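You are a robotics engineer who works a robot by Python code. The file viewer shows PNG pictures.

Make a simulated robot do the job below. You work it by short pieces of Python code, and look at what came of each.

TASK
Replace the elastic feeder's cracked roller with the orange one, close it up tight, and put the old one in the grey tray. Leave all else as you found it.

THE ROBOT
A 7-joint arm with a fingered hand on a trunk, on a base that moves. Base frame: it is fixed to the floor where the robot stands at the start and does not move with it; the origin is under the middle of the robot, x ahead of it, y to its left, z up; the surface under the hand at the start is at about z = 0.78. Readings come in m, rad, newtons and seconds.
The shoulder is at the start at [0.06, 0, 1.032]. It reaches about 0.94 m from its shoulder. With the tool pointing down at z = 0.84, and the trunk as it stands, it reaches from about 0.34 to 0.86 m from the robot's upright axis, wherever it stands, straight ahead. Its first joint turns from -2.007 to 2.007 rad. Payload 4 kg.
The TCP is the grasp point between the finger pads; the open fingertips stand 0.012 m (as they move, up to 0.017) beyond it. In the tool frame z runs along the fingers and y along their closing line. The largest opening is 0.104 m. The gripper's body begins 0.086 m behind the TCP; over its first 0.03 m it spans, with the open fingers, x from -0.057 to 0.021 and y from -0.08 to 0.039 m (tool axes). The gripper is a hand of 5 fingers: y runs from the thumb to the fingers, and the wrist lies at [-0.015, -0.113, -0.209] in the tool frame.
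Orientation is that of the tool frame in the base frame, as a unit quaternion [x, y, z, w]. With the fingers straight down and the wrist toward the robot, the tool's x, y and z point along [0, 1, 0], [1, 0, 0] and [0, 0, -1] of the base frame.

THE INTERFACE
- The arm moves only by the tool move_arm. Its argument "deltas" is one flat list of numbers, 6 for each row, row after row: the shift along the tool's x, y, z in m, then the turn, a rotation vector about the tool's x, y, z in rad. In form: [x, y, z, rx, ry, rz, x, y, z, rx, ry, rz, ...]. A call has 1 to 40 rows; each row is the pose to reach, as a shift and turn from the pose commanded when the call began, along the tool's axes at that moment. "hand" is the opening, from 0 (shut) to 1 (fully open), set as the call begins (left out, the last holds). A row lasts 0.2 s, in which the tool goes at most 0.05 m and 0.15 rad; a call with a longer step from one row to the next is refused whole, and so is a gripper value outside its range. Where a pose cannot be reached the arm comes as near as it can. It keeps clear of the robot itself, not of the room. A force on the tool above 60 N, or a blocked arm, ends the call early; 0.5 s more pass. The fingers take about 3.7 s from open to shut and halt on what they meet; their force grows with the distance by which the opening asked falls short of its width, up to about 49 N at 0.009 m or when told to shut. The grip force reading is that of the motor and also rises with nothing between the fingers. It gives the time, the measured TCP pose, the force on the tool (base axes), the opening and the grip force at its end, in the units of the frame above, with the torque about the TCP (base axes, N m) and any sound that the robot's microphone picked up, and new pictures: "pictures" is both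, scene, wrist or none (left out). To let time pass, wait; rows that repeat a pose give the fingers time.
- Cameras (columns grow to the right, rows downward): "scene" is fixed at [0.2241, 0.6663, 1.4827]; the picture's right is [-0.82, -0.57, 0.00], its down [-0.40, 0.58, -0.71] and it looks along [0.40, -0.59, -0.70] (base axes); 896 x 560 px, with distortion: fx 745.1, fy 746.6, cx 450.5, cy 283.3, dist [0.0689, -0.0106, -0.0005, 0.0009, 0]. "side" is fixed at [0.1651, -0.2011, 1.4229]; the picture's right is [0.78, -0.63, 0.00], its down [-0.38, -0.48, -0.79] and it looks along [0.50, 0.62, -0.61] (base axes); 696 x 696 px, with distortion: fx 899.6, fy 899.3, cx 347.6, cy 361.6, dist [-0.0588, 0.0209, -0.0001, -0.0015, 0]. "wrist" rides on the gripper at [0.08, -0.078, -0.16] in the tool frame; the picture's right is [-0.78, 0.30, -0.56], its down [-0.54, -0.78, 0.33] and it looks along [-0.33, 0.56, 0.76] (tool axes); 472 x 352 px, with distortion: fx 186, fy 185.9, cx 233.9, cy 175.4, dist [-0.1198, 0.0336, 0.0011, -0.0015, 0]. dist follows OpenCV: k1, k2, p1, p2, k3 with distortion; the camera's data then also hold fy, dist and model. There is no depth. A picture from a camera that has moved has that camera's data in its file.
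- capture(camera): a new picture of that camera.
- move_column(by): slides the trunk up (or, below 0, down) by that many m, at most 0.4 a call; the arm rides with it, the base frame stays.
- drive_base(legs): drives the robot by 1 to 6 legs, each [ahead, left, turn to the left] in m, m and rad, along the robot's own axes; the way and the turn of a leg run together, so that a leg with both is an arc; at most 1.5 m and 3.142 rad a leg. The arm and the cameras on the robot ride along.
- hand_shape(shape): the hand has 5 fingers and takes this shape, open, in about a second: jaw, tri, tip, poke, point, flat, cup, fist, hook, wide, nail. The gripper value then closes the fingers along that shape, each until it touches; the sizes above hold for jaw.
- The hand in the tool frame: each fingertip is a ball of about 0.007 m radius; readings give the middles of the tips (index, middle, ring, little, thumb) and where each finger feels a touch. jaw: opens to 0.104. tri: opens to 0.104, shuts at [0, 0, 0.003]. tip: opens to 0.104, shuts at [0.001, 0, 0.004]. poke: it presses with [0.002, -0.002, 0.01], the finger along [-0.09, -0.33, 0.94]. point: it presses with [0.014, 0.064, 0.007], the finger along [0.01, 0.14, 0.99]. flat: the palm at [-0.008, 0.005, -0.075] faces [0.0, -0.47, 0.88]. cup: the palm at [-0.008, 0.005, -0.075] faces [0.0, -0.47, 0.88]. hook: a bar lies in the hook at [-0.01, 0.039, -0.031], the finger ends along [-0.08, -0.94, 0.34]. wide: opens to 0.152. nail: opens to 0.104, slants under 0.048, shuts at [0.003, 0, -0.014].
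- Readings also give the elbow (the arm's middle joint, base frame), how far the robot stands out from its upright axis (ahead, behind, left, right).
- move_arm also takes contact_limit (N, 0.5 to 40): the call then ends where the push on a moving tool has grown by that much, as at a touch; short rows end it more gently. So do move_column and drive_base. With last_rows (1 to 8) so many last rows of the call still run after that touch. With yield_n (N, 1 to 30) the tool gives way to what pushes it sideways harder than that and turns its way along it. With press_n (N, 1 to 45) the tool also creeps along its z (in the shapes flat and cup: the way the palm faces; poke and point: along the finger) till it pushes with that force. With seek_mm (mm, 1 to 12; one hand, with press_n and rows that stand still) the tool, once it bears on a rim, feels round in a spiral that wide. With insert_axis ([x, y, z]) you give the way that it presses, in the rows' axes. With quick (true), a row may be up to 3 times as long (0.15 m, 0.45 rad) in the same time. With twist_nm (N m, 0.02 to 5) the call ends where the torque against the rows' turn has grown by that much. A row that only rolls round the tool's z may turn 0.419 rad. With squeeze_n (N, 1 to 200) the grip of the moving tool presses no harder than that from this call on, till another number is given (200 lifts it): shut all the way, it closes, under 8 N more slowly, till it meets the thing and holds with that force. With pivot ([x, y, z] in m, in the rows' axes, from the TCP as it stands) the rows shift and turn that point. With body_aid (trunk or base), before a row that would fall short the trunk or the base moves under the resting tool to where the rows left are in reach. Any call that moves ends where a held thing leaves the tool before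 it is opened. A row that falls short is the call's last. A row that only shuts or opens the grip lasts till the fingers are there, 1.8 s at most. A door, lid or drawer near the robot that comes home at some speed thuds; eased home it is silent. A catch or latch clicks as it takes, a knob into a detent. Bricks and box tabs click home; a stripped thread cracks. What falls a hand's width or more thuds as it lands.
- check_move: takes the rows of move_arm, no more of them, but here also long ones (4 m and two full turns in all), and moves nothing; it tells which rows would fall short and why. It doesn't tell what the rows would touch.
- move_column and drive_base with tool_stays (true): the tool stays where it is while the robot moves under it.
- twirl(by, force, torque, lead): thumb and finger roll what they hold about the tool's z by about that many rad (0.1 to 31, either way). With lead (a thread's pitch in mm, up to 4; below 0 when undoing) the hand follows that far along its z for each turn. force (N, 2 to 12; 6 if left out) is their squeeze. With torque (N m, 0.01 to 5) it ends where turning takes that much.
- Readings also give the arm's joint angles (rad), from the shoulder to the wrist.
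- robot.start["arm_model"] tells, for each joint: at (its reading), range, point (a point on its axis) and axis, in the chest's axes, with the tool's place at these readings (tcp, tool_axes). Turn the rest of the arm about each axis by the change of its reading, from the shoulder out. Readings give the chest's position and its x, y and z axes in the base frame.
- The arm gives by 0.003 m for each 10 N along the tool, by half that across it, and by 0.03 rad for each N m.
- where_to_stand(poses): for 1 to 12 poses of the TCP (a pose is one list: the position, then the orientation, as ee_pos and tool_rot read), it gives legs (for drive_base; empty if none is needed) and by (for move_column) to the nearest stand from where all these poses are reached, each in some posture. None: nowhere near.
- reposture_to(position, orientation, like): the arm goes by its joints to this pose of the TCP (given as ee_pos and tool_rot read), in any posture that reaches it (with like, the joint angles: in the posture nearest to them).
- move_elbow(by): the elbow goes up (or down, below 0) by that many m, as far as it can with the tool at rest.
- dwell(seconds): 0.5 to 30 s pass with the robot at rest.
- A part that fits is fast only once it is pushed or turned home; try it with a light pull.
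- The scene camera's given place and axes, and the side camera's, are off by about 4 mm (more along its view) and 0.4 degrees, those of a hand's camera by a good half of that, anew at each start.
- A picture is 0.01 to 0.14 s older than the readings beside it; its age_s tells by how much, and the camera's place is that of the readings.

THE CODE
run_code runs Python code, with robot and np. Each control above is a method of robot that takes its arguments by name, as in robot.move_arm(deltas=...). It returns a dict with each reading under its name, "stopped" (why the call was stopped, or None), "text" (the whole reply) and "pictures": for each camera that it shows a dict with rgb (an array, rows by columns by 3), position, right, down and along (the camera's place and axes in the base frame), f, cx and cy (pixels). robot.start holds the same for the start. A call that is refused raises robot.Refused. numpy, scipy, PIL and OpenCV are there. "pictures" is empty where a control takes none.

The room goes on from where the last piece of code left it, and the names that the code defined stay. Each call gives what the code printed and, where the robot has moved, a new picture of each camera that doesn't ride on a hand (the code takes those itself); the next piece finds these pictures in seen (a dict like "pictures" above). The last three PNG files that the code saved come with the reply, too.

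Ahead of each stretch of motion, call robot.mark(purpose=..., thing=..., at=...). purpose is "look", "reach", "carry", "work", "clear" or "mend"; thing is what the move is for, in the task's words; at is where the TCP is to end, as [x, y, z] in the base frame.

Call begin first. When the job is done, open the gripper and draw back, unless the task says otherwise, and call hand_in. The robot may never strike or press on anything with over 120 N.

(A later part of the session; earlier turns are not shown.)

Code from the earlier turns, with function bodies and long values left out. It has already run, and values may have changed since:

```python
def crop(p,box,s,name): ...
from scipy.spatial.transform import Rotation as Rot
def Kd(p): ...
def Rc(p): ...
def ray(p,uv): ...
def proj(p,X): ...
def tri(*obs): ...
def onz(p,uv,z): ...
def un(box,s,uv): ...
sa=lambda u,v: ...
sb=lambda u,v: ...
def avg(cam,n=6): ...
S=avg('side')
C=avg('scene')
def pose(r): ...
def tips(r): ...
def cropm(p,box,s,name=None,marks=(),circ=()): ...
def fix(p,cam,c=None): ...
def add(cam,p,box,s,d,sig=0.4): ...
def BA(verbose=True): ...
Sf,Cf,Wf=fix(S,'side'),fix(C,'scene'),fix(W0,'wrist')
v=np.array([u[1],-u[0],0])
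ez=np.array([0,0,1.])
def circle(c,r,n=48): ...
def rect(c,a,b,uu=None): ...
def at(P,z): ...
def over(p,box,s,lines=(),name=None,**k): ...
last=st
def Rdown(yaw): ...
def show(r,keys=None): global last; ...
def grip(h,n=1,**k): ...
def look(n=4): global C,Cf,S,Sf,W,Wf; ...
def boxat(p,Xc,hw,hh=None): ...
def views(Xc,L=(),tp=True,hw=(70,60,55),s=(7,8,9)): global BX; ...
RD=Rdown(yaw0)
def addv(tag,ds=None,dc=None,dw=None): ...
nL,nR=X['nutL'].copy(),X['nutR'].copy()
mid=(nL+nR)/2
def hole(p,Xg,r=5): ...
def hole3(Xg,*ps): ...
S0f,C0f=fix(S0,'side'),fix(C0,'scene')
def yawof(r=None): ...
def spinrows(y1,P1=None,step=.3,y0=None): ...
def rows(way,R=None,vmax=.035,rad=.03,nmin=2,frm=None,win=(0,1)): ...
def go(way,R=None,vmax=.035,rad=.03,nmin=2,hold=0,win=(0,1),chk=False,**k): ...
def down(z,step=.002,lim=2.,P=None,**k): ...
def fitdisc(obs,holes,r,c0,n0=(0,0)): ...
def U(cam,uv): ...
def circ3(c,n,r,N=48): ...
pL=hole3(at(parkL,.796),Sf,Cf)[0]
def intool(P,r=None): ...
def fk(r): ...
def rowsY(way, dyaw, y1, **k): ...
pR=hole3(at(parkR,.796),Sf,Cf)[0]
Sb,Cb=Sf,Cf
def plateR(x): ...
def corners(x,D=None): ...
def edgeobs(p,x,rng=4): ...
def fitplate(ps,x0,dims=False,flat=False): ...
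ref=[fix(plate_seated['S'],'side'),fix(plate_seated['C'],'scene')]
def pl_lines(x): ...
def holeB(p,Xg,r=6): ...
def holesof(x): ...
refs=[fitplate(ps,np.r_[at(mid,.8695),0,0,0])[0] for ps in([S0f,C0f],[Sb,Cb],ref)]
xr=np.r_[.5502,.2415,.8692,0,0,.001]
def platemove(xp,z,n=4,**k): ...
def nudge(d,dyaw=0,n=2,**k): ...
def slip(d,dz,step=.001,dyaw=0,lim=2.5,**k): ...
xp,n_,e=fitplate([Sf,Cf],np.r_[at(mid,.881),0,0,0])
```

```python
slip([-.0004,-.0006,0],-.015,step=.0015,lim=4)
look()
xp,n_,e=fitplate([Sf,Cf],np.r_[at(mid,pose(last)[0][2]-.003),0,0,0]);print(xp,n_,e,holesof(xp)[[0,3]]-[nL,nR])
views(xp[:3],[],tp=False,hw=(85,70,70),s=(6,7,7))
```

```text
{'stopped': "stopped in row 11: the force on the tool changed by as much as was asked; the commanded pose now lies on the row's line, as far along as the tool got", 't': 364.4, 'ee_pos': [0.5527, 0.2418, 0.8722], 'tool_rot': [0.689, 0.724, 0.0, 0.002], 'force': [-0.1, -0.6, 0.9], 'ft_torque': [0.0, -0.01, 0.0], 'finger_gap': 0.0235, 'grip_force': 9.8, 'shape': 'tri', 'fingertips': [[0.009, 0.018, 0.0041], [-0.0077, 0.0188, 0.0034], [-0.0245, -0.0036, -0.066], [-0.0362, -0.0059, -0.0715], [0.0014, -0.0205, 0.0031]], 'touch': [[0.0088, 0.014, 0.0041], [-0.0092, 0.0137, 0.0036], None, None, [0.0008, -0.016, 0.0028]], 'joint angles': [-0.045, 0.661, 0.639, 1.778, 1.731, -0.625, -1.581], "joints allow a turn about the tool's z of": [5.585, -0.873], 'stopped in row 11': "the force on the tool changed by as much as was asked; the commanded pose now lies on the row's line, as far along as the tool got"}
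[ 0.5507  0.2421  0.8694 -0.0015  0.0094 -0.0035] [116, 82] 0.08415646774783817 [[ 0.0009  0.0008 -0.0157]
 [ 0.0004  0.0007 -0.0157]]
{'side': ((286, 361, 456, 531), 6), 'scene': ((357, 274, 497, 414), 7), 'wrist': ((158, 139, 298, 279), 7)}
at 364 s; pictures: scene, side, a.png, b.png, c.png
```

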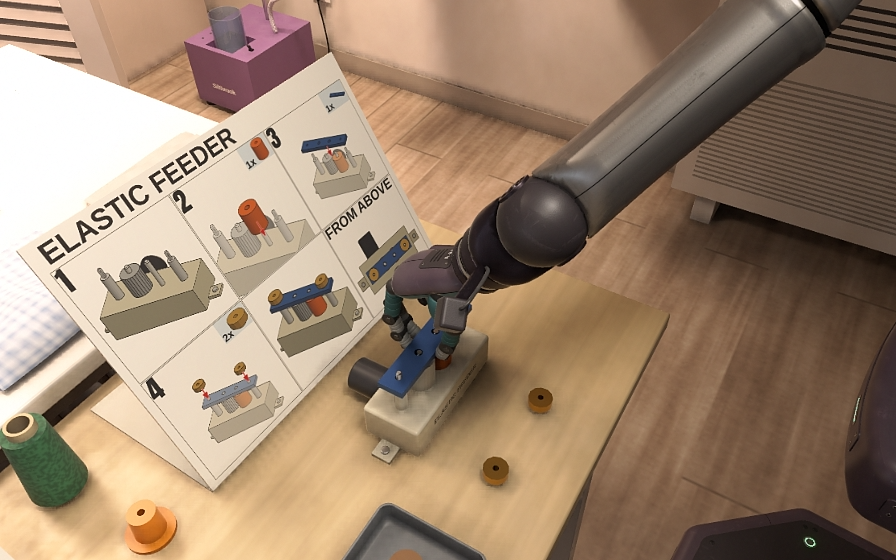

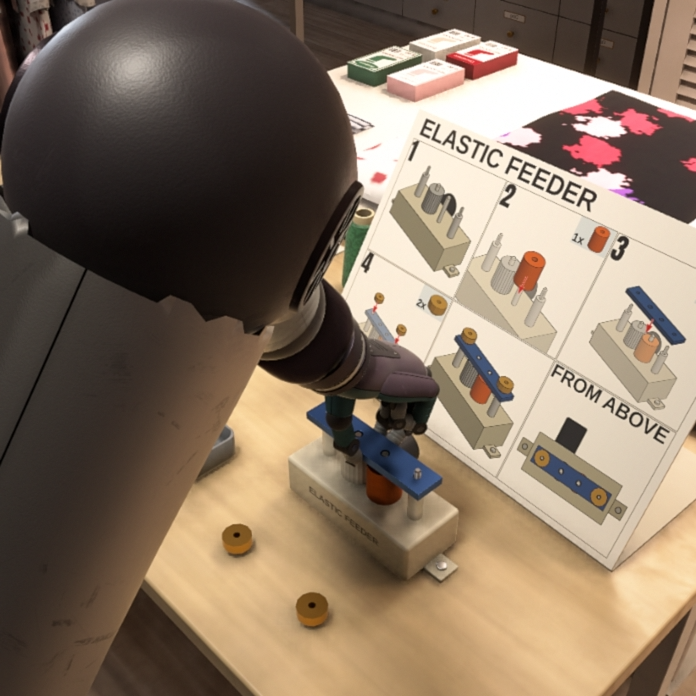

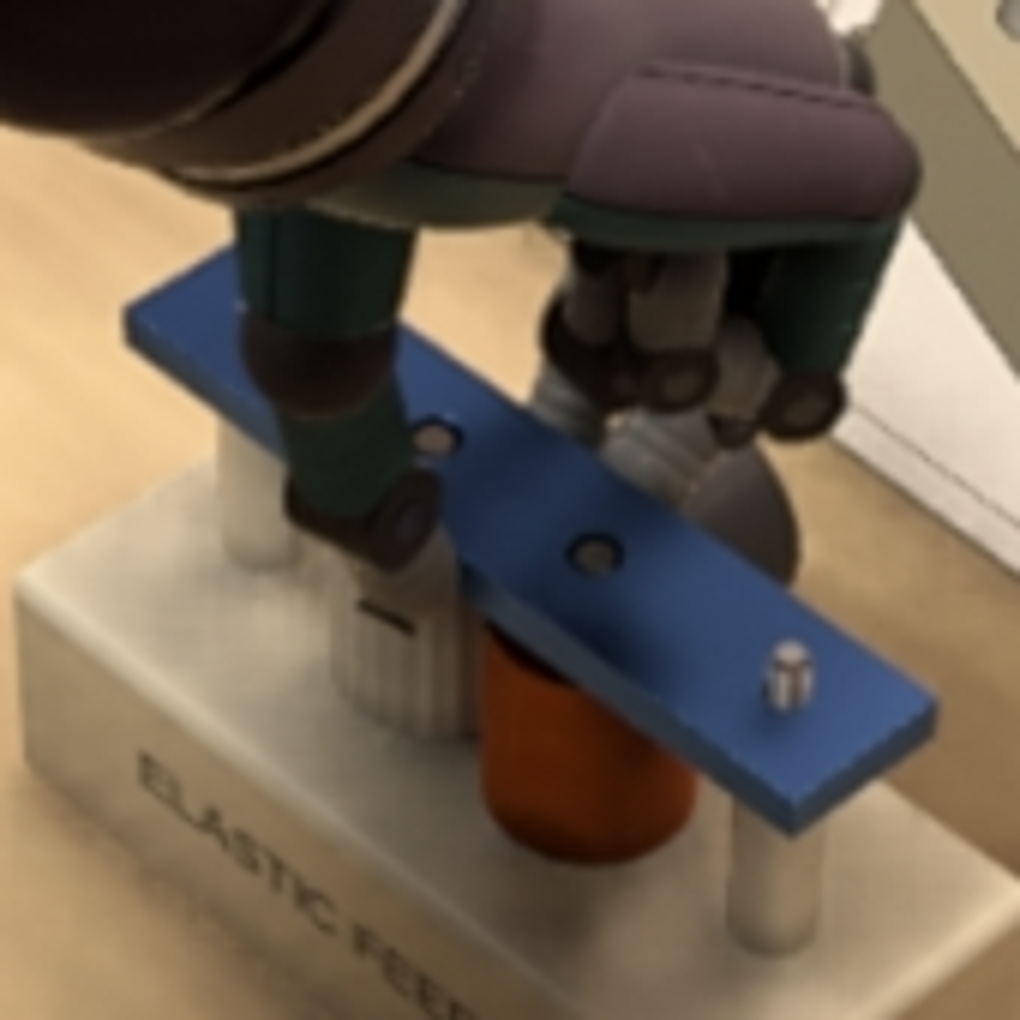

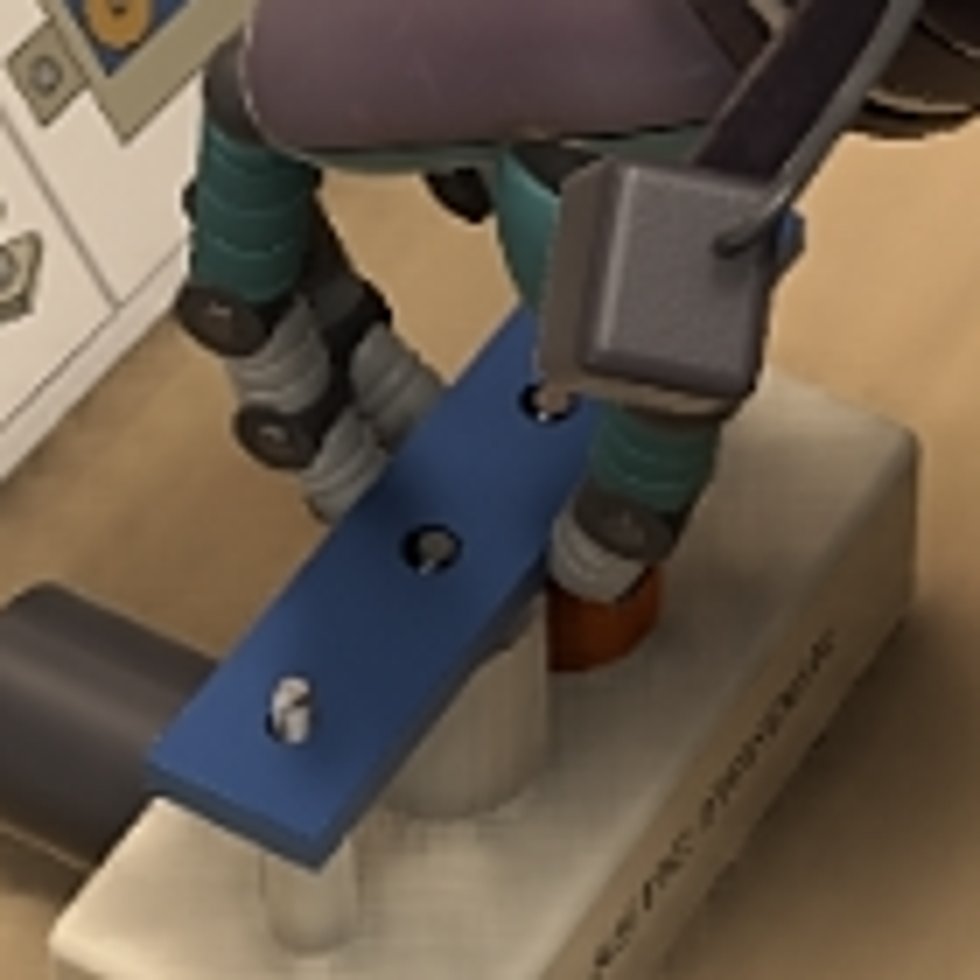

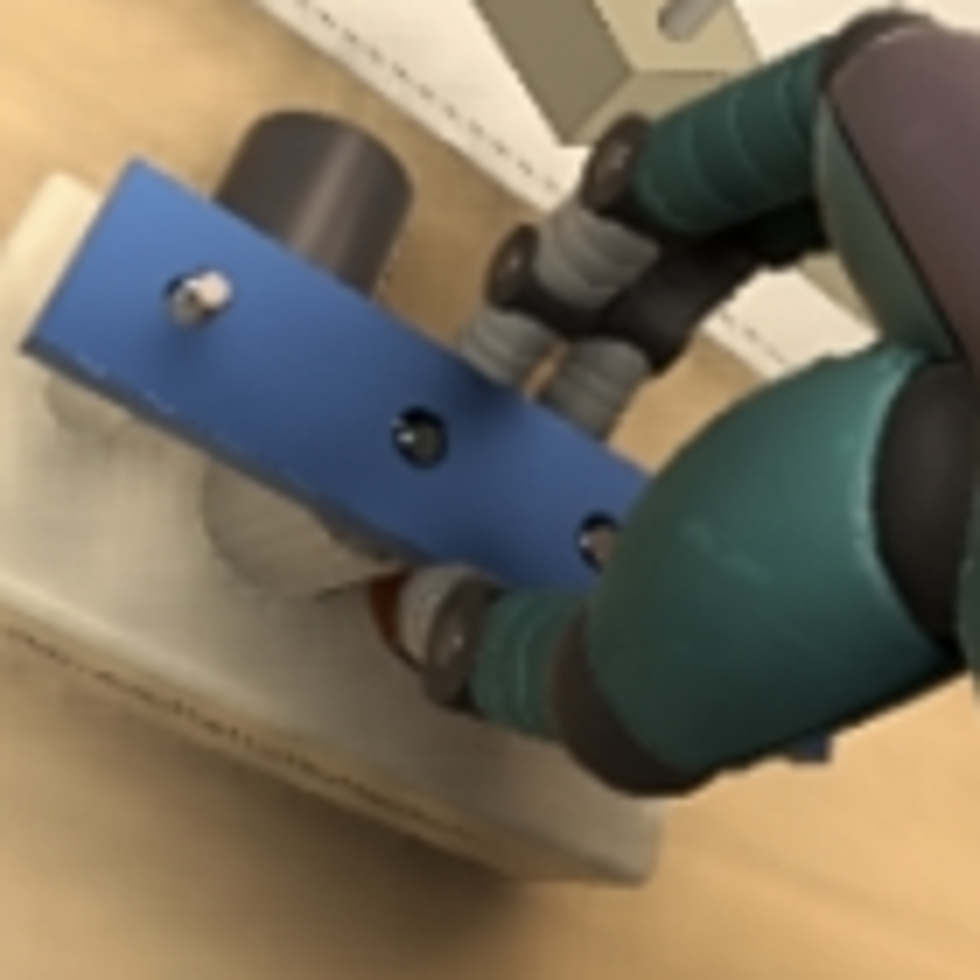

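```python
pL=hole3(pL,Sf,Cf)[0];pR=hole3(pR,Sf,Cf)[0];print(pL,pR)
robot.mark(purpose='clear',thing='blue bridge plate',at=at(mid,.91).tolist())
grip(.42)
robot.mark(purpose='reach',thing='left thumb nut',at=at(pL,.7937).tolist())
p=pose(last)[0];tg=pL+v*.0007
go([at(p,.92),at(tg,.92),at(tg,.855)],RD,rad=.05,chk=True)
show(robot.hand_shape(shape='tip'))
go([at(tg,.809)],RD,nmin=10,hand=.38)
go([at(tg,.7938)],RD,nmin=4,hand=.34)
look();views(pL,[circle(pL,.0135)],hw=(45,40,35),s=(10,11,12))
hw_=hole(Wf,pL);print(hw_,intool(onz(Wf,hw_,pL[2])),intool(pL))
```

```text
[0.4311 0.2882 0.7957] [0.4375 0.1831 0.796 ]
{'stopped': None, 't': 366.1, 'ee_pos': [0.5527, 0.242, 0.872], 'tool_rot': [0.689, 0.724, 0.0, 0.002], 'force': [-0.2, 0.3, 0.5], 'mean force': [-0.12, -0.2, 0.04], 'ft_torque': [-0.01, 0.0, -0.02], 'finger_gap': 0.044, 'grip_force': 0.1, 'shape': 'tri', 'fingertips': [[0.0077, 0.0292, 0.004], [-0.0087, 0.029, 0.0038], [-0.0253, -0.0072, -0.0561], [-0.0358, -0.0078, -0.0621], [0.0, -0.0293, 0.0029]], 'joint angles': [-0.047, 0.661, 0.639, 1.778, 1.73, -0.625, -1.578], "joints allow a turn about the tool's z of": [5.585, -0.873]}
{'stopped': None, 't': 368.6, 'ee_pos': [0.4306, 0.292, 0.8537], 'tool_rot': [0.681, 0.732, 0.002, -0.001], 'force': [-0.2, 0.6, 1.5], 'ft_torque': [0.01, 0.0, 0.01], 'finger_gap': 0.044, 'grip_force': 0.0, 'shape': 'tri', 'fingertips': [[0.0077, 0.0292, 0.004], [-0.0087, 0.029, 0.0038], [-0.0253, -0.0072, -0.0561], [-0.0359, -0.0094, -0.0616], [0.0, -0.0293, 0.0029]], 'joint angles': [-0.236, 0.576, 0.682, 2.025, 1.597, -0.724, -1.178], "joints allow a turn about the tool's z of": [5.411, -0.698]}
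{'stopped': None, 't': 369.4, 'ee_pos': [0.4307, 0.292, 0.8536], 'tool_rot': [0.681, 0.732, 0.002, 0.0], 'force': [0.5, -0.1, -0.4], 'ft_torque': [0.02, 0.03, -0.03], 'finger_gap': 0.0951, 'grip_force': 0.0, 'shape': 'tip', 'fingertips': [[0.0006, 0.0544, 0.0033], [-0.009, -0.0041, -0.0441], [-0.0253, -0.0072, -0.0561], [-0.0359, -0.0094, -0.0616], [-0.0002, -0.0593, 0.0016]], 'joint angles': [-0.236, 0.576, 0.682, 2.025, 1.595, -0.724, -1.176]}
{'stopped': None, 't': 371.9, 'ee_pos': [0.4329, 0.2843, 0.8101], 'tool_rot': [0.681, 0.732, 0.0, 0.0], 'force': [-0.2, 0.4, -0.5], 'ft_torque': [0.01, 0.0, 0.0], 'finger_gap': 0.0399, 'grip_force': 0.1, 'shape': 'tip', 'fingertips': [[0.0002, 0.0268, 0.0038], [-0.0091, -0.004, -0.0476], [-0.0252, -0.0068, -0.0551], [-0.0364, -0.008, -0.0625], [-0.0008, -0.0281, 0.003]], 'joint angles': [-0.271, 0.684, 0.62, 2.035, 1.415, -0.723, -1.014], "joints allow a turn about the tool's z of": [5.411, -4.363]}
{'stopped': None, 't': 373.1, 'ee_pos': [0.4311, 0.2899, 0.7948], 'tool_rot': [0.678, 0.735, 0.0, -0.001], 'force': [0.2, -0.3, -0.1], 'ft_torque': [0.01, -0.01, 0.03], 'finger_gap': 0.0372, 'grip_force': 0.0, 'shape': 'tip', 'fingertips': [[-0.0001, 0.0248, 0.0042], [-0.0091, -0.004, -0.0476], [-0.0252, -0.0068, -0.0551], [-0.0364, -0.008, -0.0625], [0.0002, -0.0253, 0.0025]], 'joint angles': [-0.293, 0.731, 0.604, 2.026, 1.363, -0.733, -0.969], "joints allow a turn about the tool's z of": [5.411, -4.363]}
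{'side': ((191, 489, 281, 579), 10), 'scene': ((455, 428, 535, 508), 11), 'wrist': ((199, 173, 269, 243), 12)}
[230.8977 208.3034] [ 0.0012 -0.0026 -0.0009] [-0.0016 -0.0002 -0.0009]
at 373 s; pictures: scene, side, a.png, b.png, c.png
```

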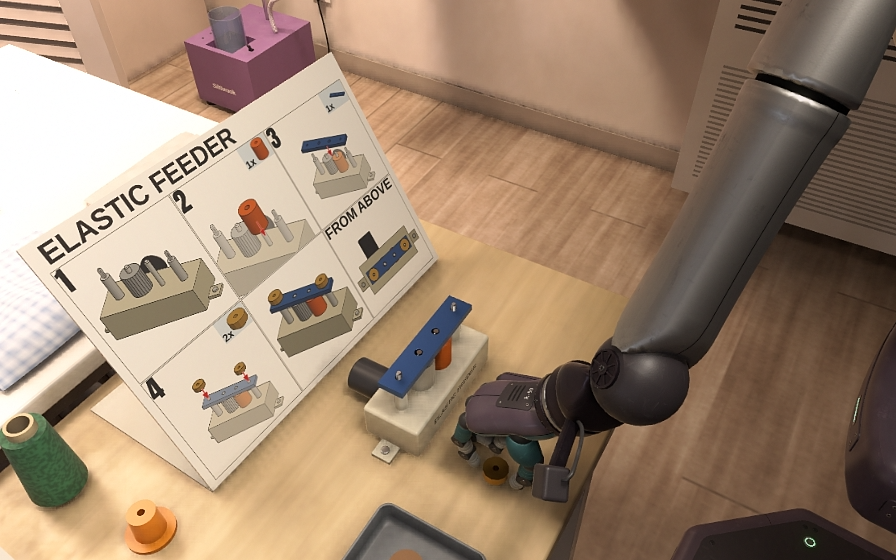

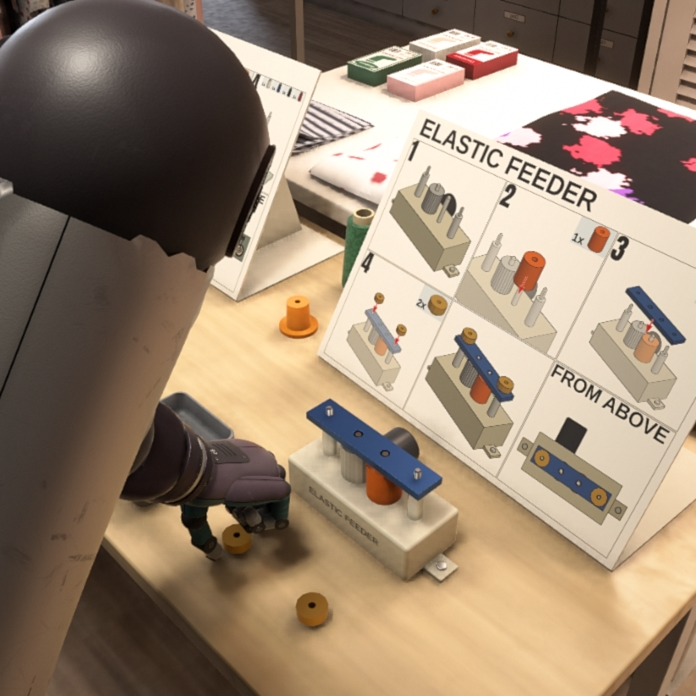

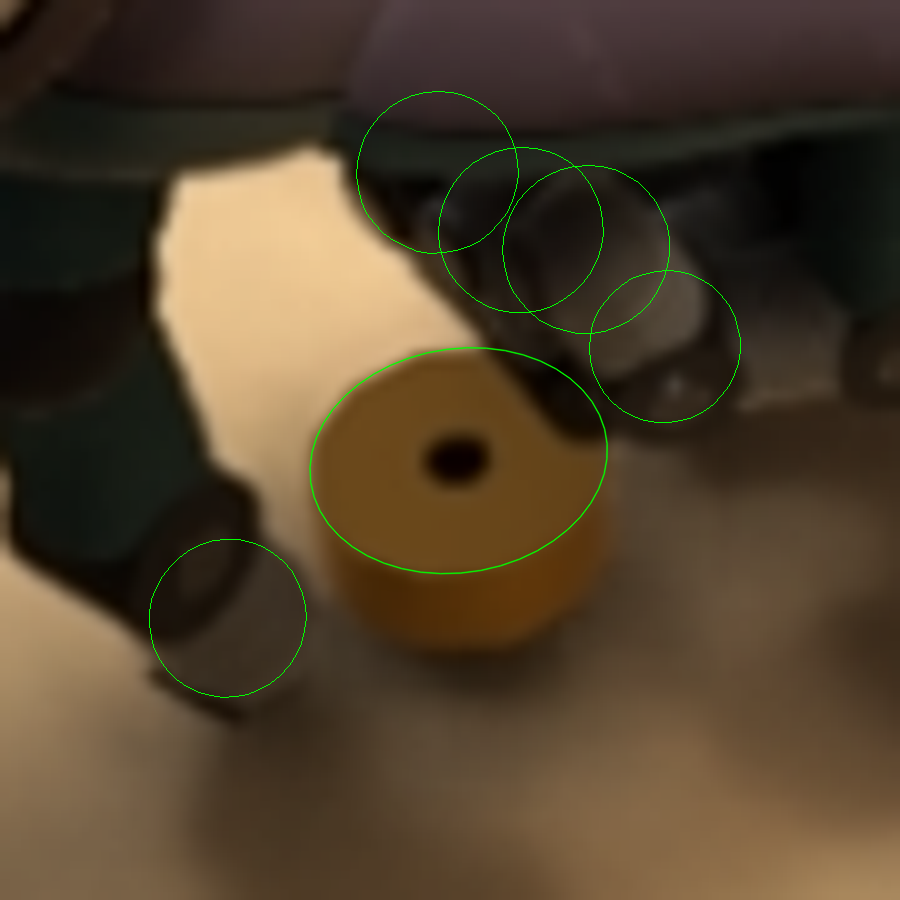

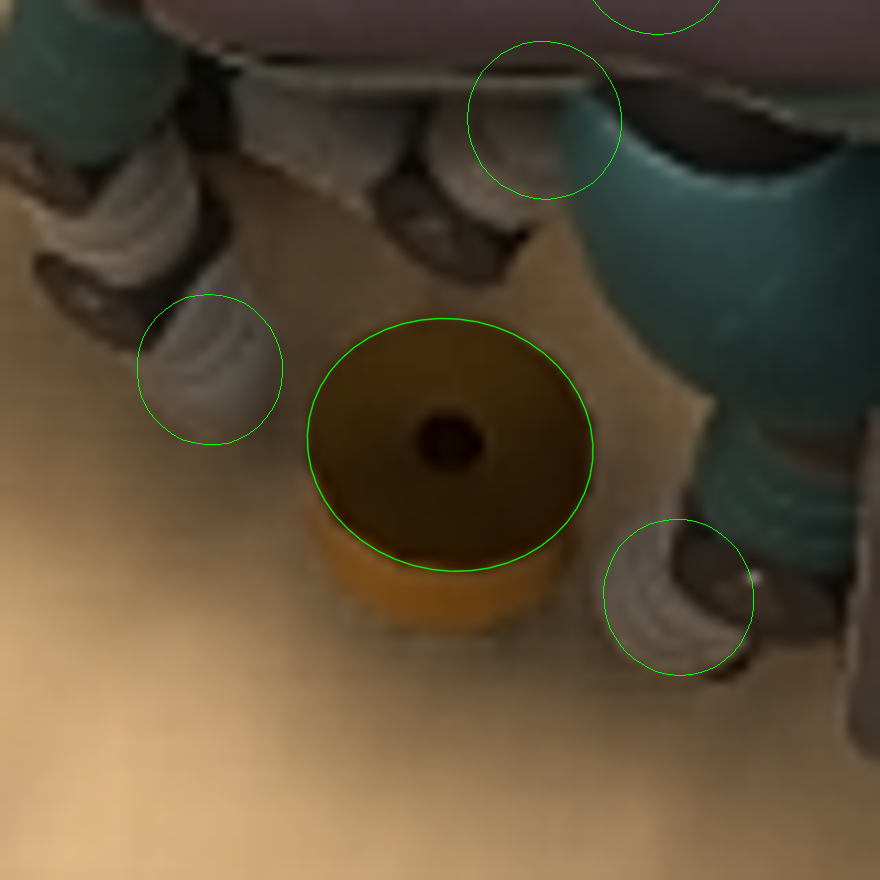

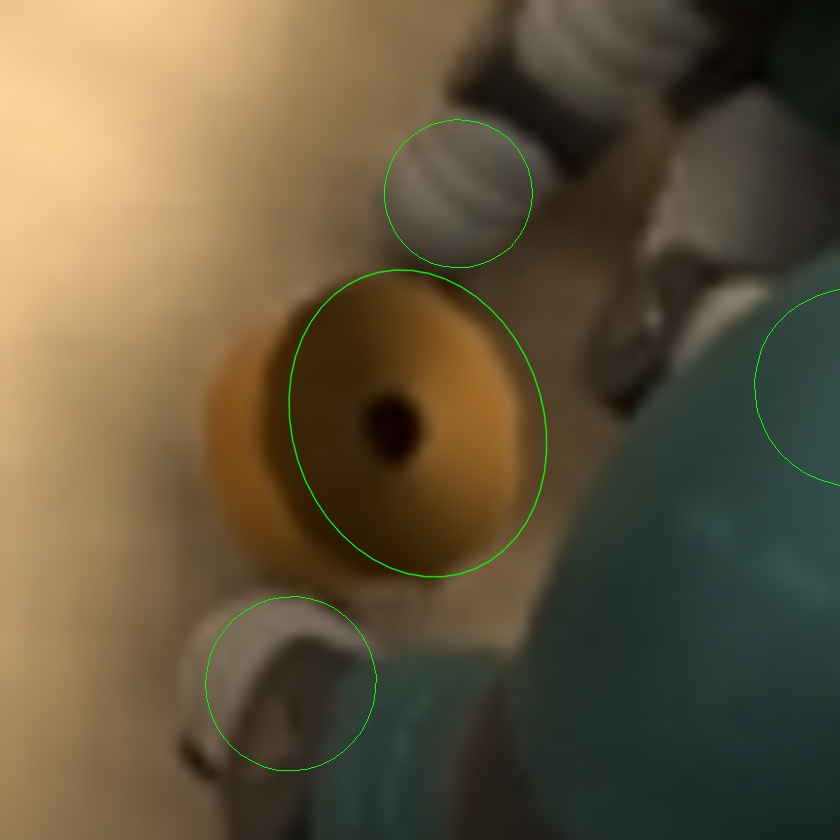

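```python
Spl,Cpl=S,C
grip(0,squeeze_n=8)
assert 'touch' in last
robot.mark(purpose='carry',thing='left thumb nut: onto its stud',at=at(nL,.891).tolist())
p=pose(last)[0];tg=nL+v*.0007
go([at(p,.93),at(tg,.93),at(tg,.900)],RD,vmax=.03,rad=.05,chk=True)
look();p=pose(last)[0]
h=hole3(p+[0,0,.0025],Sf,Cf);print(h,h[0]-nL)
views(h[0],[circle(h[0],.0135),circle(h[0]-ez*.0105,.0135)],tp=False,hw=(45,40,35),s=(10,11,12))
```

```text
{'stopped': None, 't': 374.8, 'ee_pos': [0.4311, 0.2897, 0.7931], 'tool_rot': [0.678, 0.735, -0.001, 0.0], 'force': [0.1, 0.4, 0.2], 'mean force': [0.1, -0.21, 0.12], 'ft_torque': [-0.02, 0.04, -0.04], 'finger_gap': 0.0239, 'grip_force': 8.5, 'shape': 'tip', 'fingertips': [[0.0004, 0.018, 0.0037], [-0.0077, -0.0035, -0.0525], [-0.0252, -0.0072, -0.0596], [-0.0355, -0.0085, -0.0655], [0.0, -0.018, 0.0034]], 'touch': [[0.0002, 0.0138, 0.0031], None, None, None, [-0.0002, -0.0116, 0.0027]], 'joint angles': [-0.293, 0.733, 0.604, 2.025, 1.36, -0.733, -0.967], "joints allow a turn about the tool's z of": [5.411, -4.363]}
{'stopped': None, 't': 378.2, 'ee_pos': [0.5466, 0.2967, 0.9003], 'tool_rot': [0.681, 0.732, -0.003, -0.002], 'force': [-0.1, 0.7, -0.6], 'ft_torque': [-0.02, -0.01, 0.0], 'finger_gap': 0.0225, 'grip_force': 8.0, 'shape': 'tip', 'fingertips': [[0.0012, 0.0183, 0.0042], [-0.0076, -0.0028, -0.0575], [-0.0246, -0.0051, -0.0641], [-0.0368, -0.0057, -0.0708], [0.0, -0.018, 0.0034]], 'touch': [[0.0009, 0.014, 0.0038], None, None, None, [0.0005, -0.0114, 0.0028]], 'joint angles': [-0.12, 0.675, 0.705, 1.672, 1.836, -0.737, -1.67], "joints allow a turn about the tool's z of": [2.094, -0.873]}
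(array([0.5467, 0.2956, 0.9014]), array([0.0002, 0.0002])) [ 0.0009 -0.0013  0.0127]
{'side': ((285, 346, 375, 436), 10), 'scene': ((358, 318, 438, 398), 11), 'wrist': ((197, 172, 267, 242), 12)}
at 378 s; pictures: scene, side, a.png, b.png, c.png
```

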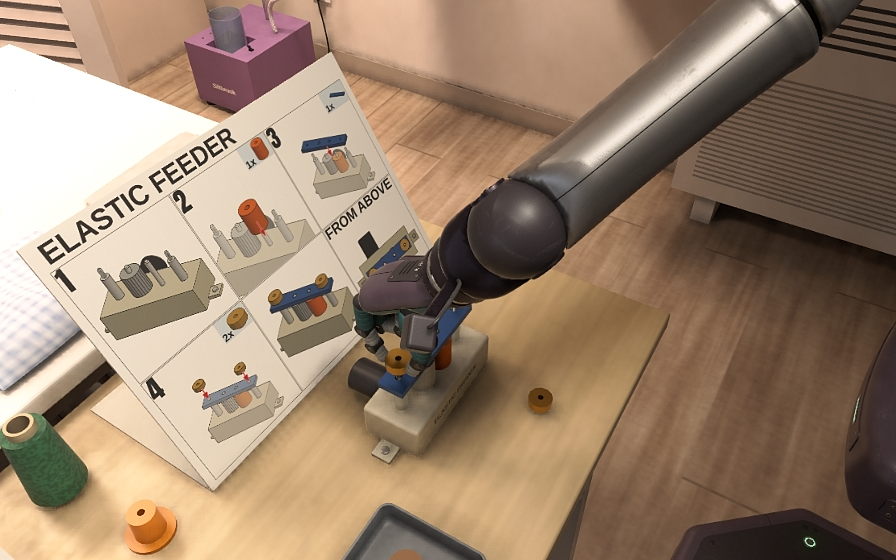

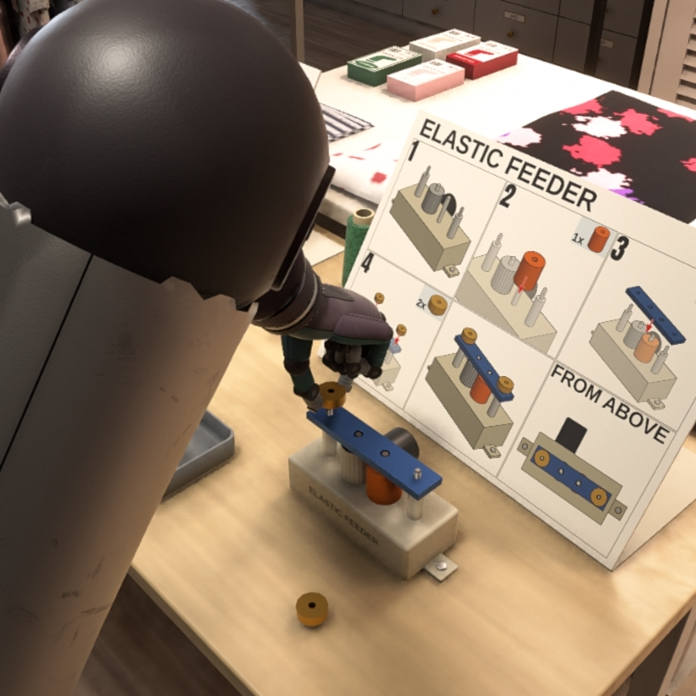

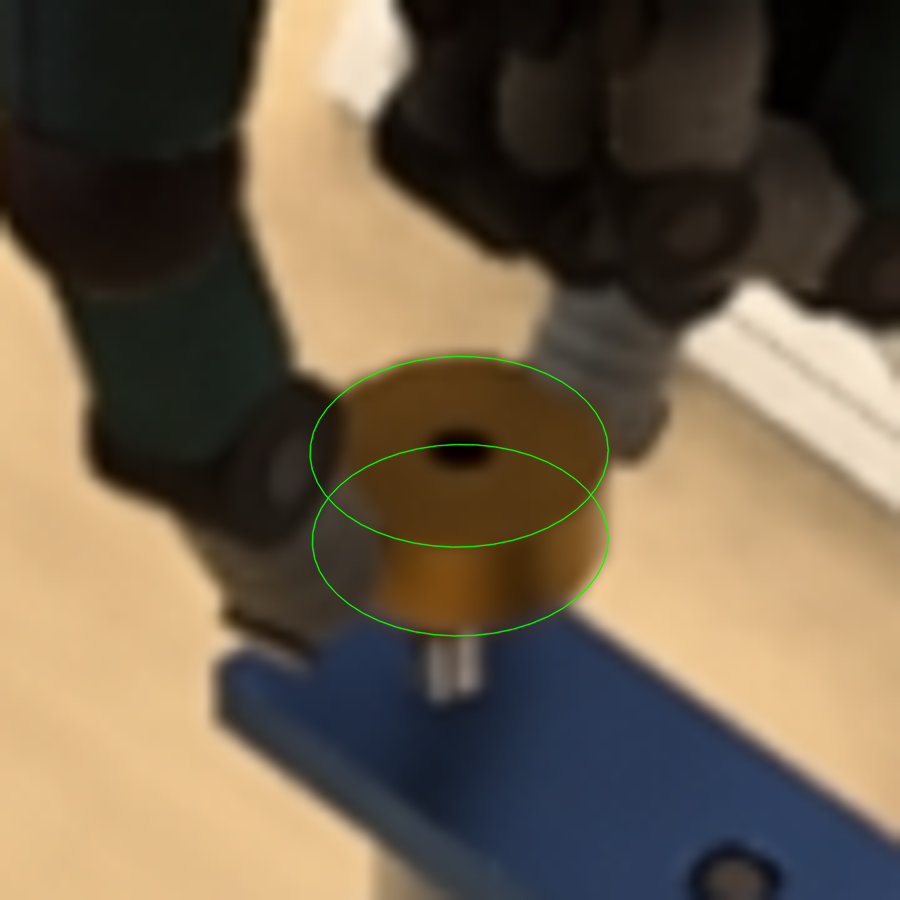

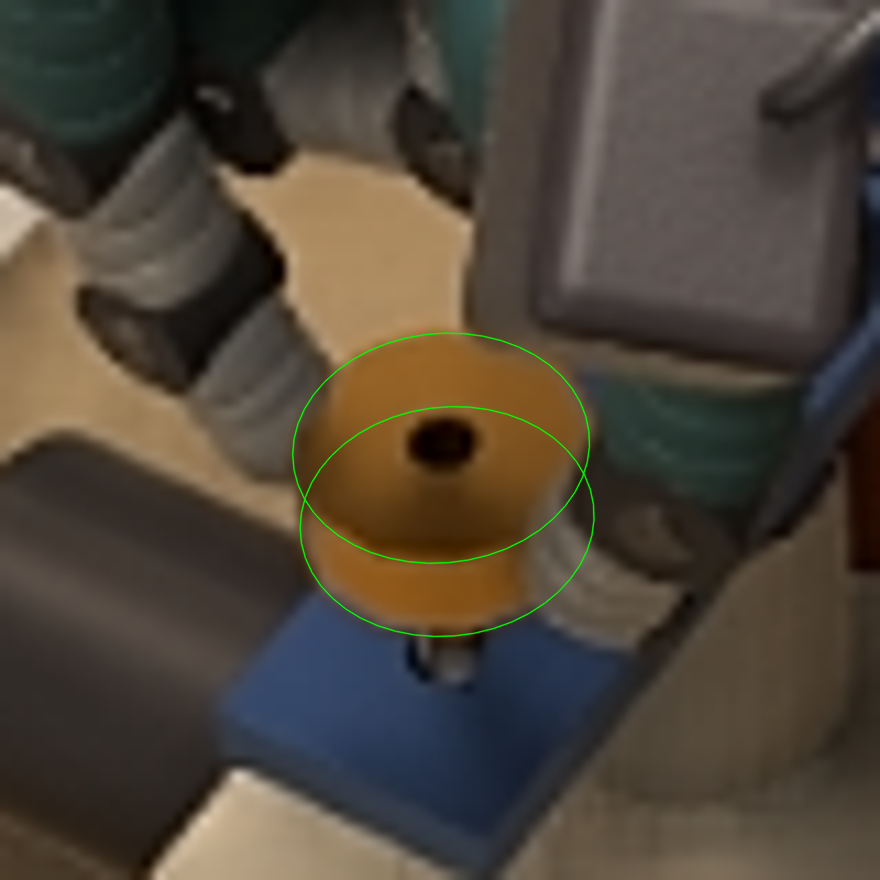

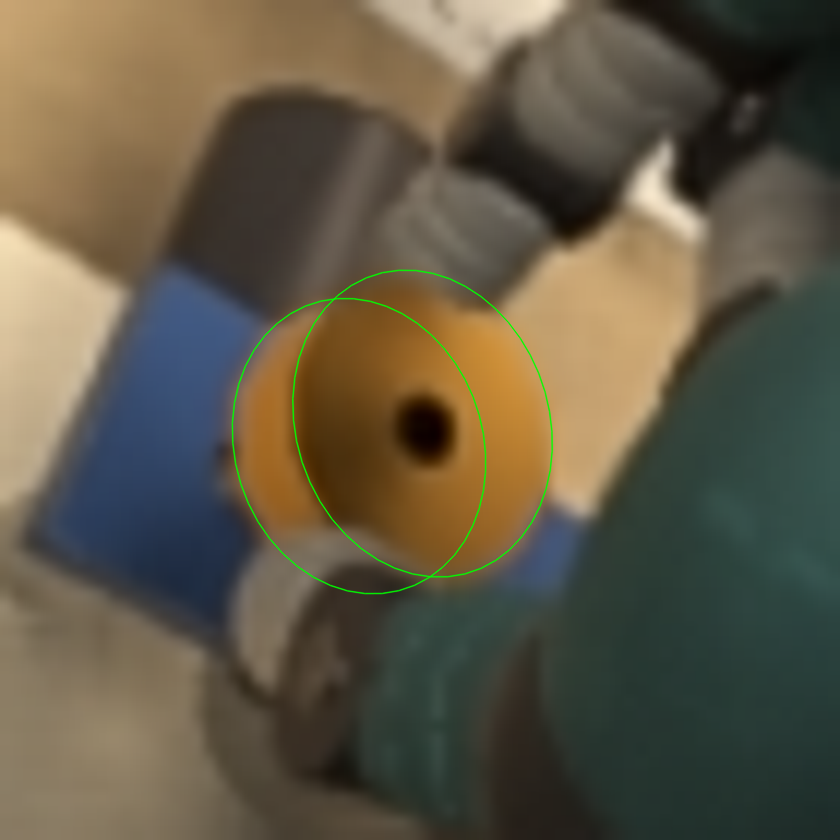

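```python
sL=np.array([.5459,.2971,.8886]);sR=np.array([.5543,.1857,.8888])
nudge([-.0006,.0011,-.003],n=3)
look();h=hole3(h[0]+[-.0006,.0011,-.003],Sf,Cf);print(h,h[0]-sL)
```

```text
{'stopped': None, 't': 379.3, 'ee_pos': [0.5454, 0.2977, 0.8984], 'tool_rot': [0.681, 0.732, -0.003, -0.002], 'force': [0.6, -0.3, 0.1], 'ft_torque': [-0.02, 0.05, 0.01], 'finger_gap': 0.0225, 'grip_force': 8.1, 'shape': 'tip', 'fingertips': [[0.0012, 0.0183, 0.0042], [-0.0076, -0.0028, -0.0575], [-0.0246, -0.0051, -0.0641], [-0.0368, -0.0057, -0.0708], [0.0, -0.018, 0.0034]], 'touch': [[0.0011, 0.0142, 0.0041], None, None, None, [0.0006, -0.012, 0.0028]], 'joint angles': [-0.126, 0.679, 0.702, 1.674, 1.829, -0.737, -1.66], "joints allow a turn about the tool's z of": [2.094, -0.873]}
(array([0.5457, 0.2969, 0.8989]), array([0.0002, 0.0002])) [-0.0002 -0.0002  0.0103]
at 379 s; pictures: scene, side
```

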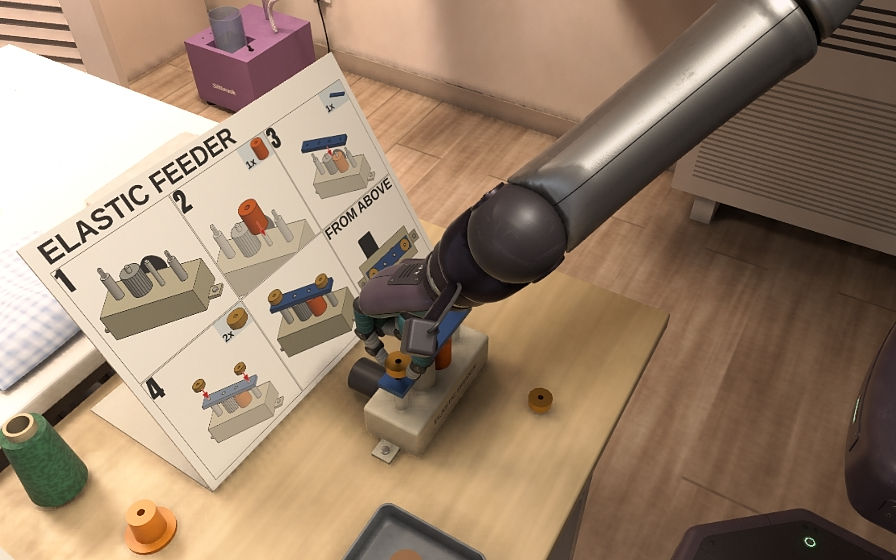

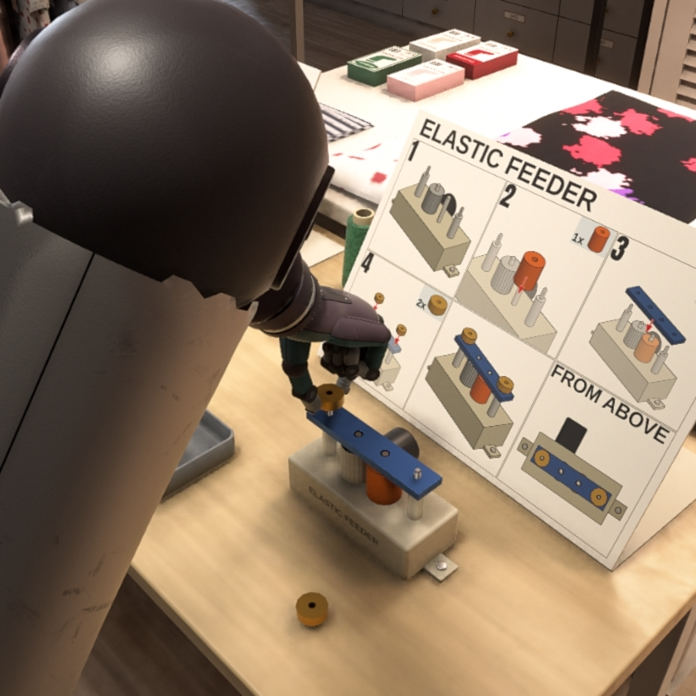

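```python
slip([0,0,0],-.009,step=.0008,lim=2)
look();h=hole3(at(sL,pose(last)[0][2]+.001),Sf,Cf);print(h,h[0]-sL)
views(h[0],[circle(h[0],.0135),circle(h[0]-ez*.0105,.0135)],tp=False,hw=(45,40,35),s=(10,11,12))
for a in(1.5,2.0,2.5,3.0,-.8,-1.2):
    print(a,robot.check_move(deltas=spinrows(yawof()-a).ravel().tolist())['text'][:200])
```

```text
{'stopped': "stopped in row 11: the force on the tool changed by as much as was asked; the commanded pose now lies on the row's line, as far along as the tool got", 't': 382.1, 'ee_pos': [0.5456, 0.2985, 0.8926], 'tool_rot': [0.681, 0.732, -0.003, -0.001], 'force': [1.2, -0.7, -0.5], 'ft_torque': [-0.01, -0.03, 0.0], 'finger_gap': 0.0231, 'grip_force': 7.6, 'shape': 'tip', 'fingertips': [[0.0013, 0.0192, 0.0037], [-0.0076, -0.0028, -0.0575], [-0.0262, -0.0041, -0.0654], [-0.0368, -0.0057, -0.0708], [0.0008, -0.0187, 0.0032]], 'touch': [[0.0017, 0.0145, 0.0041], None, None, None, [0.001, -0.0126, 0.0035]], 'joint angles': [-0.133, 0.689, 0.691, 1.679, 1.808, -0.728, -1.637], "joints allow a turn about the tool's z of": [2.094, -0.873], 'stopped in row 11': "the force on the tool changed by as much as was asked; the commanded pose now lies on the row's line, as far along as the tool got"}
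(array([0.5459, 0.2974, 0.8922]), array([0.0001, 0.0001])) [0.     0.0003 0.0036]
{'side': ((284, 353, 374, 443), 10), 'scene': ((358, 325, 438, 405), 11), 'wrist': ((196, 171, 266, 241), 12)}
1.5 every row is in reach
fingertips at the last pose, as now bent (base frame): [[0.55, 0.279, 0.888], [0.537, 0.3, 0.95], [0.52, 0.298, 0.957], [0.508, 0.298, 0.963], [0.544, 0.316, 0.889]]
2.0 every row is in reach
fingertips at the last pose, as now bent (base frame): [[0.54, 0.28, 0.888], [0.539, 0.304, 0.95], [0.523, 0.311, 0.957], [0.513, 0.316, 0.963], [0.553, 0.315, 0.889]]
2.5 would fall short: row 10, 11 (row 10: joint 5, 6 at its end (1 is at the shoulder); short by 0.001 m and 0.14 rad; the last pose is in reach with the trunk moved by 0.05 m; with body_aid the robot loo
3.0 would fall short: row 9, 10, 11, 12 (row 9: joint 5, 6 at its end (1 is at the shoulder); short by 0.001 m and 0.105 rad; the last pose is in reach with the trunk moved by 0.05 m; with body_aid the ro
-0.8 every row is in reach
fingertips at the last pose, as now bent (base frame): [[0.557, 0.313, 0.888], [0.55, 0.291, 0.95], [0.563, 0.278, 0.957], [0.571, 0.27, 0.963], [0.533, 0.285, 0.889]]
-1.2 would fall short: row 5, 6 (row 5: joint 7 at its end (1 is at the shoulder); short by 0.001 m and 0.087 rad; another posture of the arm reaches the last pose; with body_aid the robot looks for a plac
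at 382 s; pictures: scene, side, a.png, b.png, c.png
```

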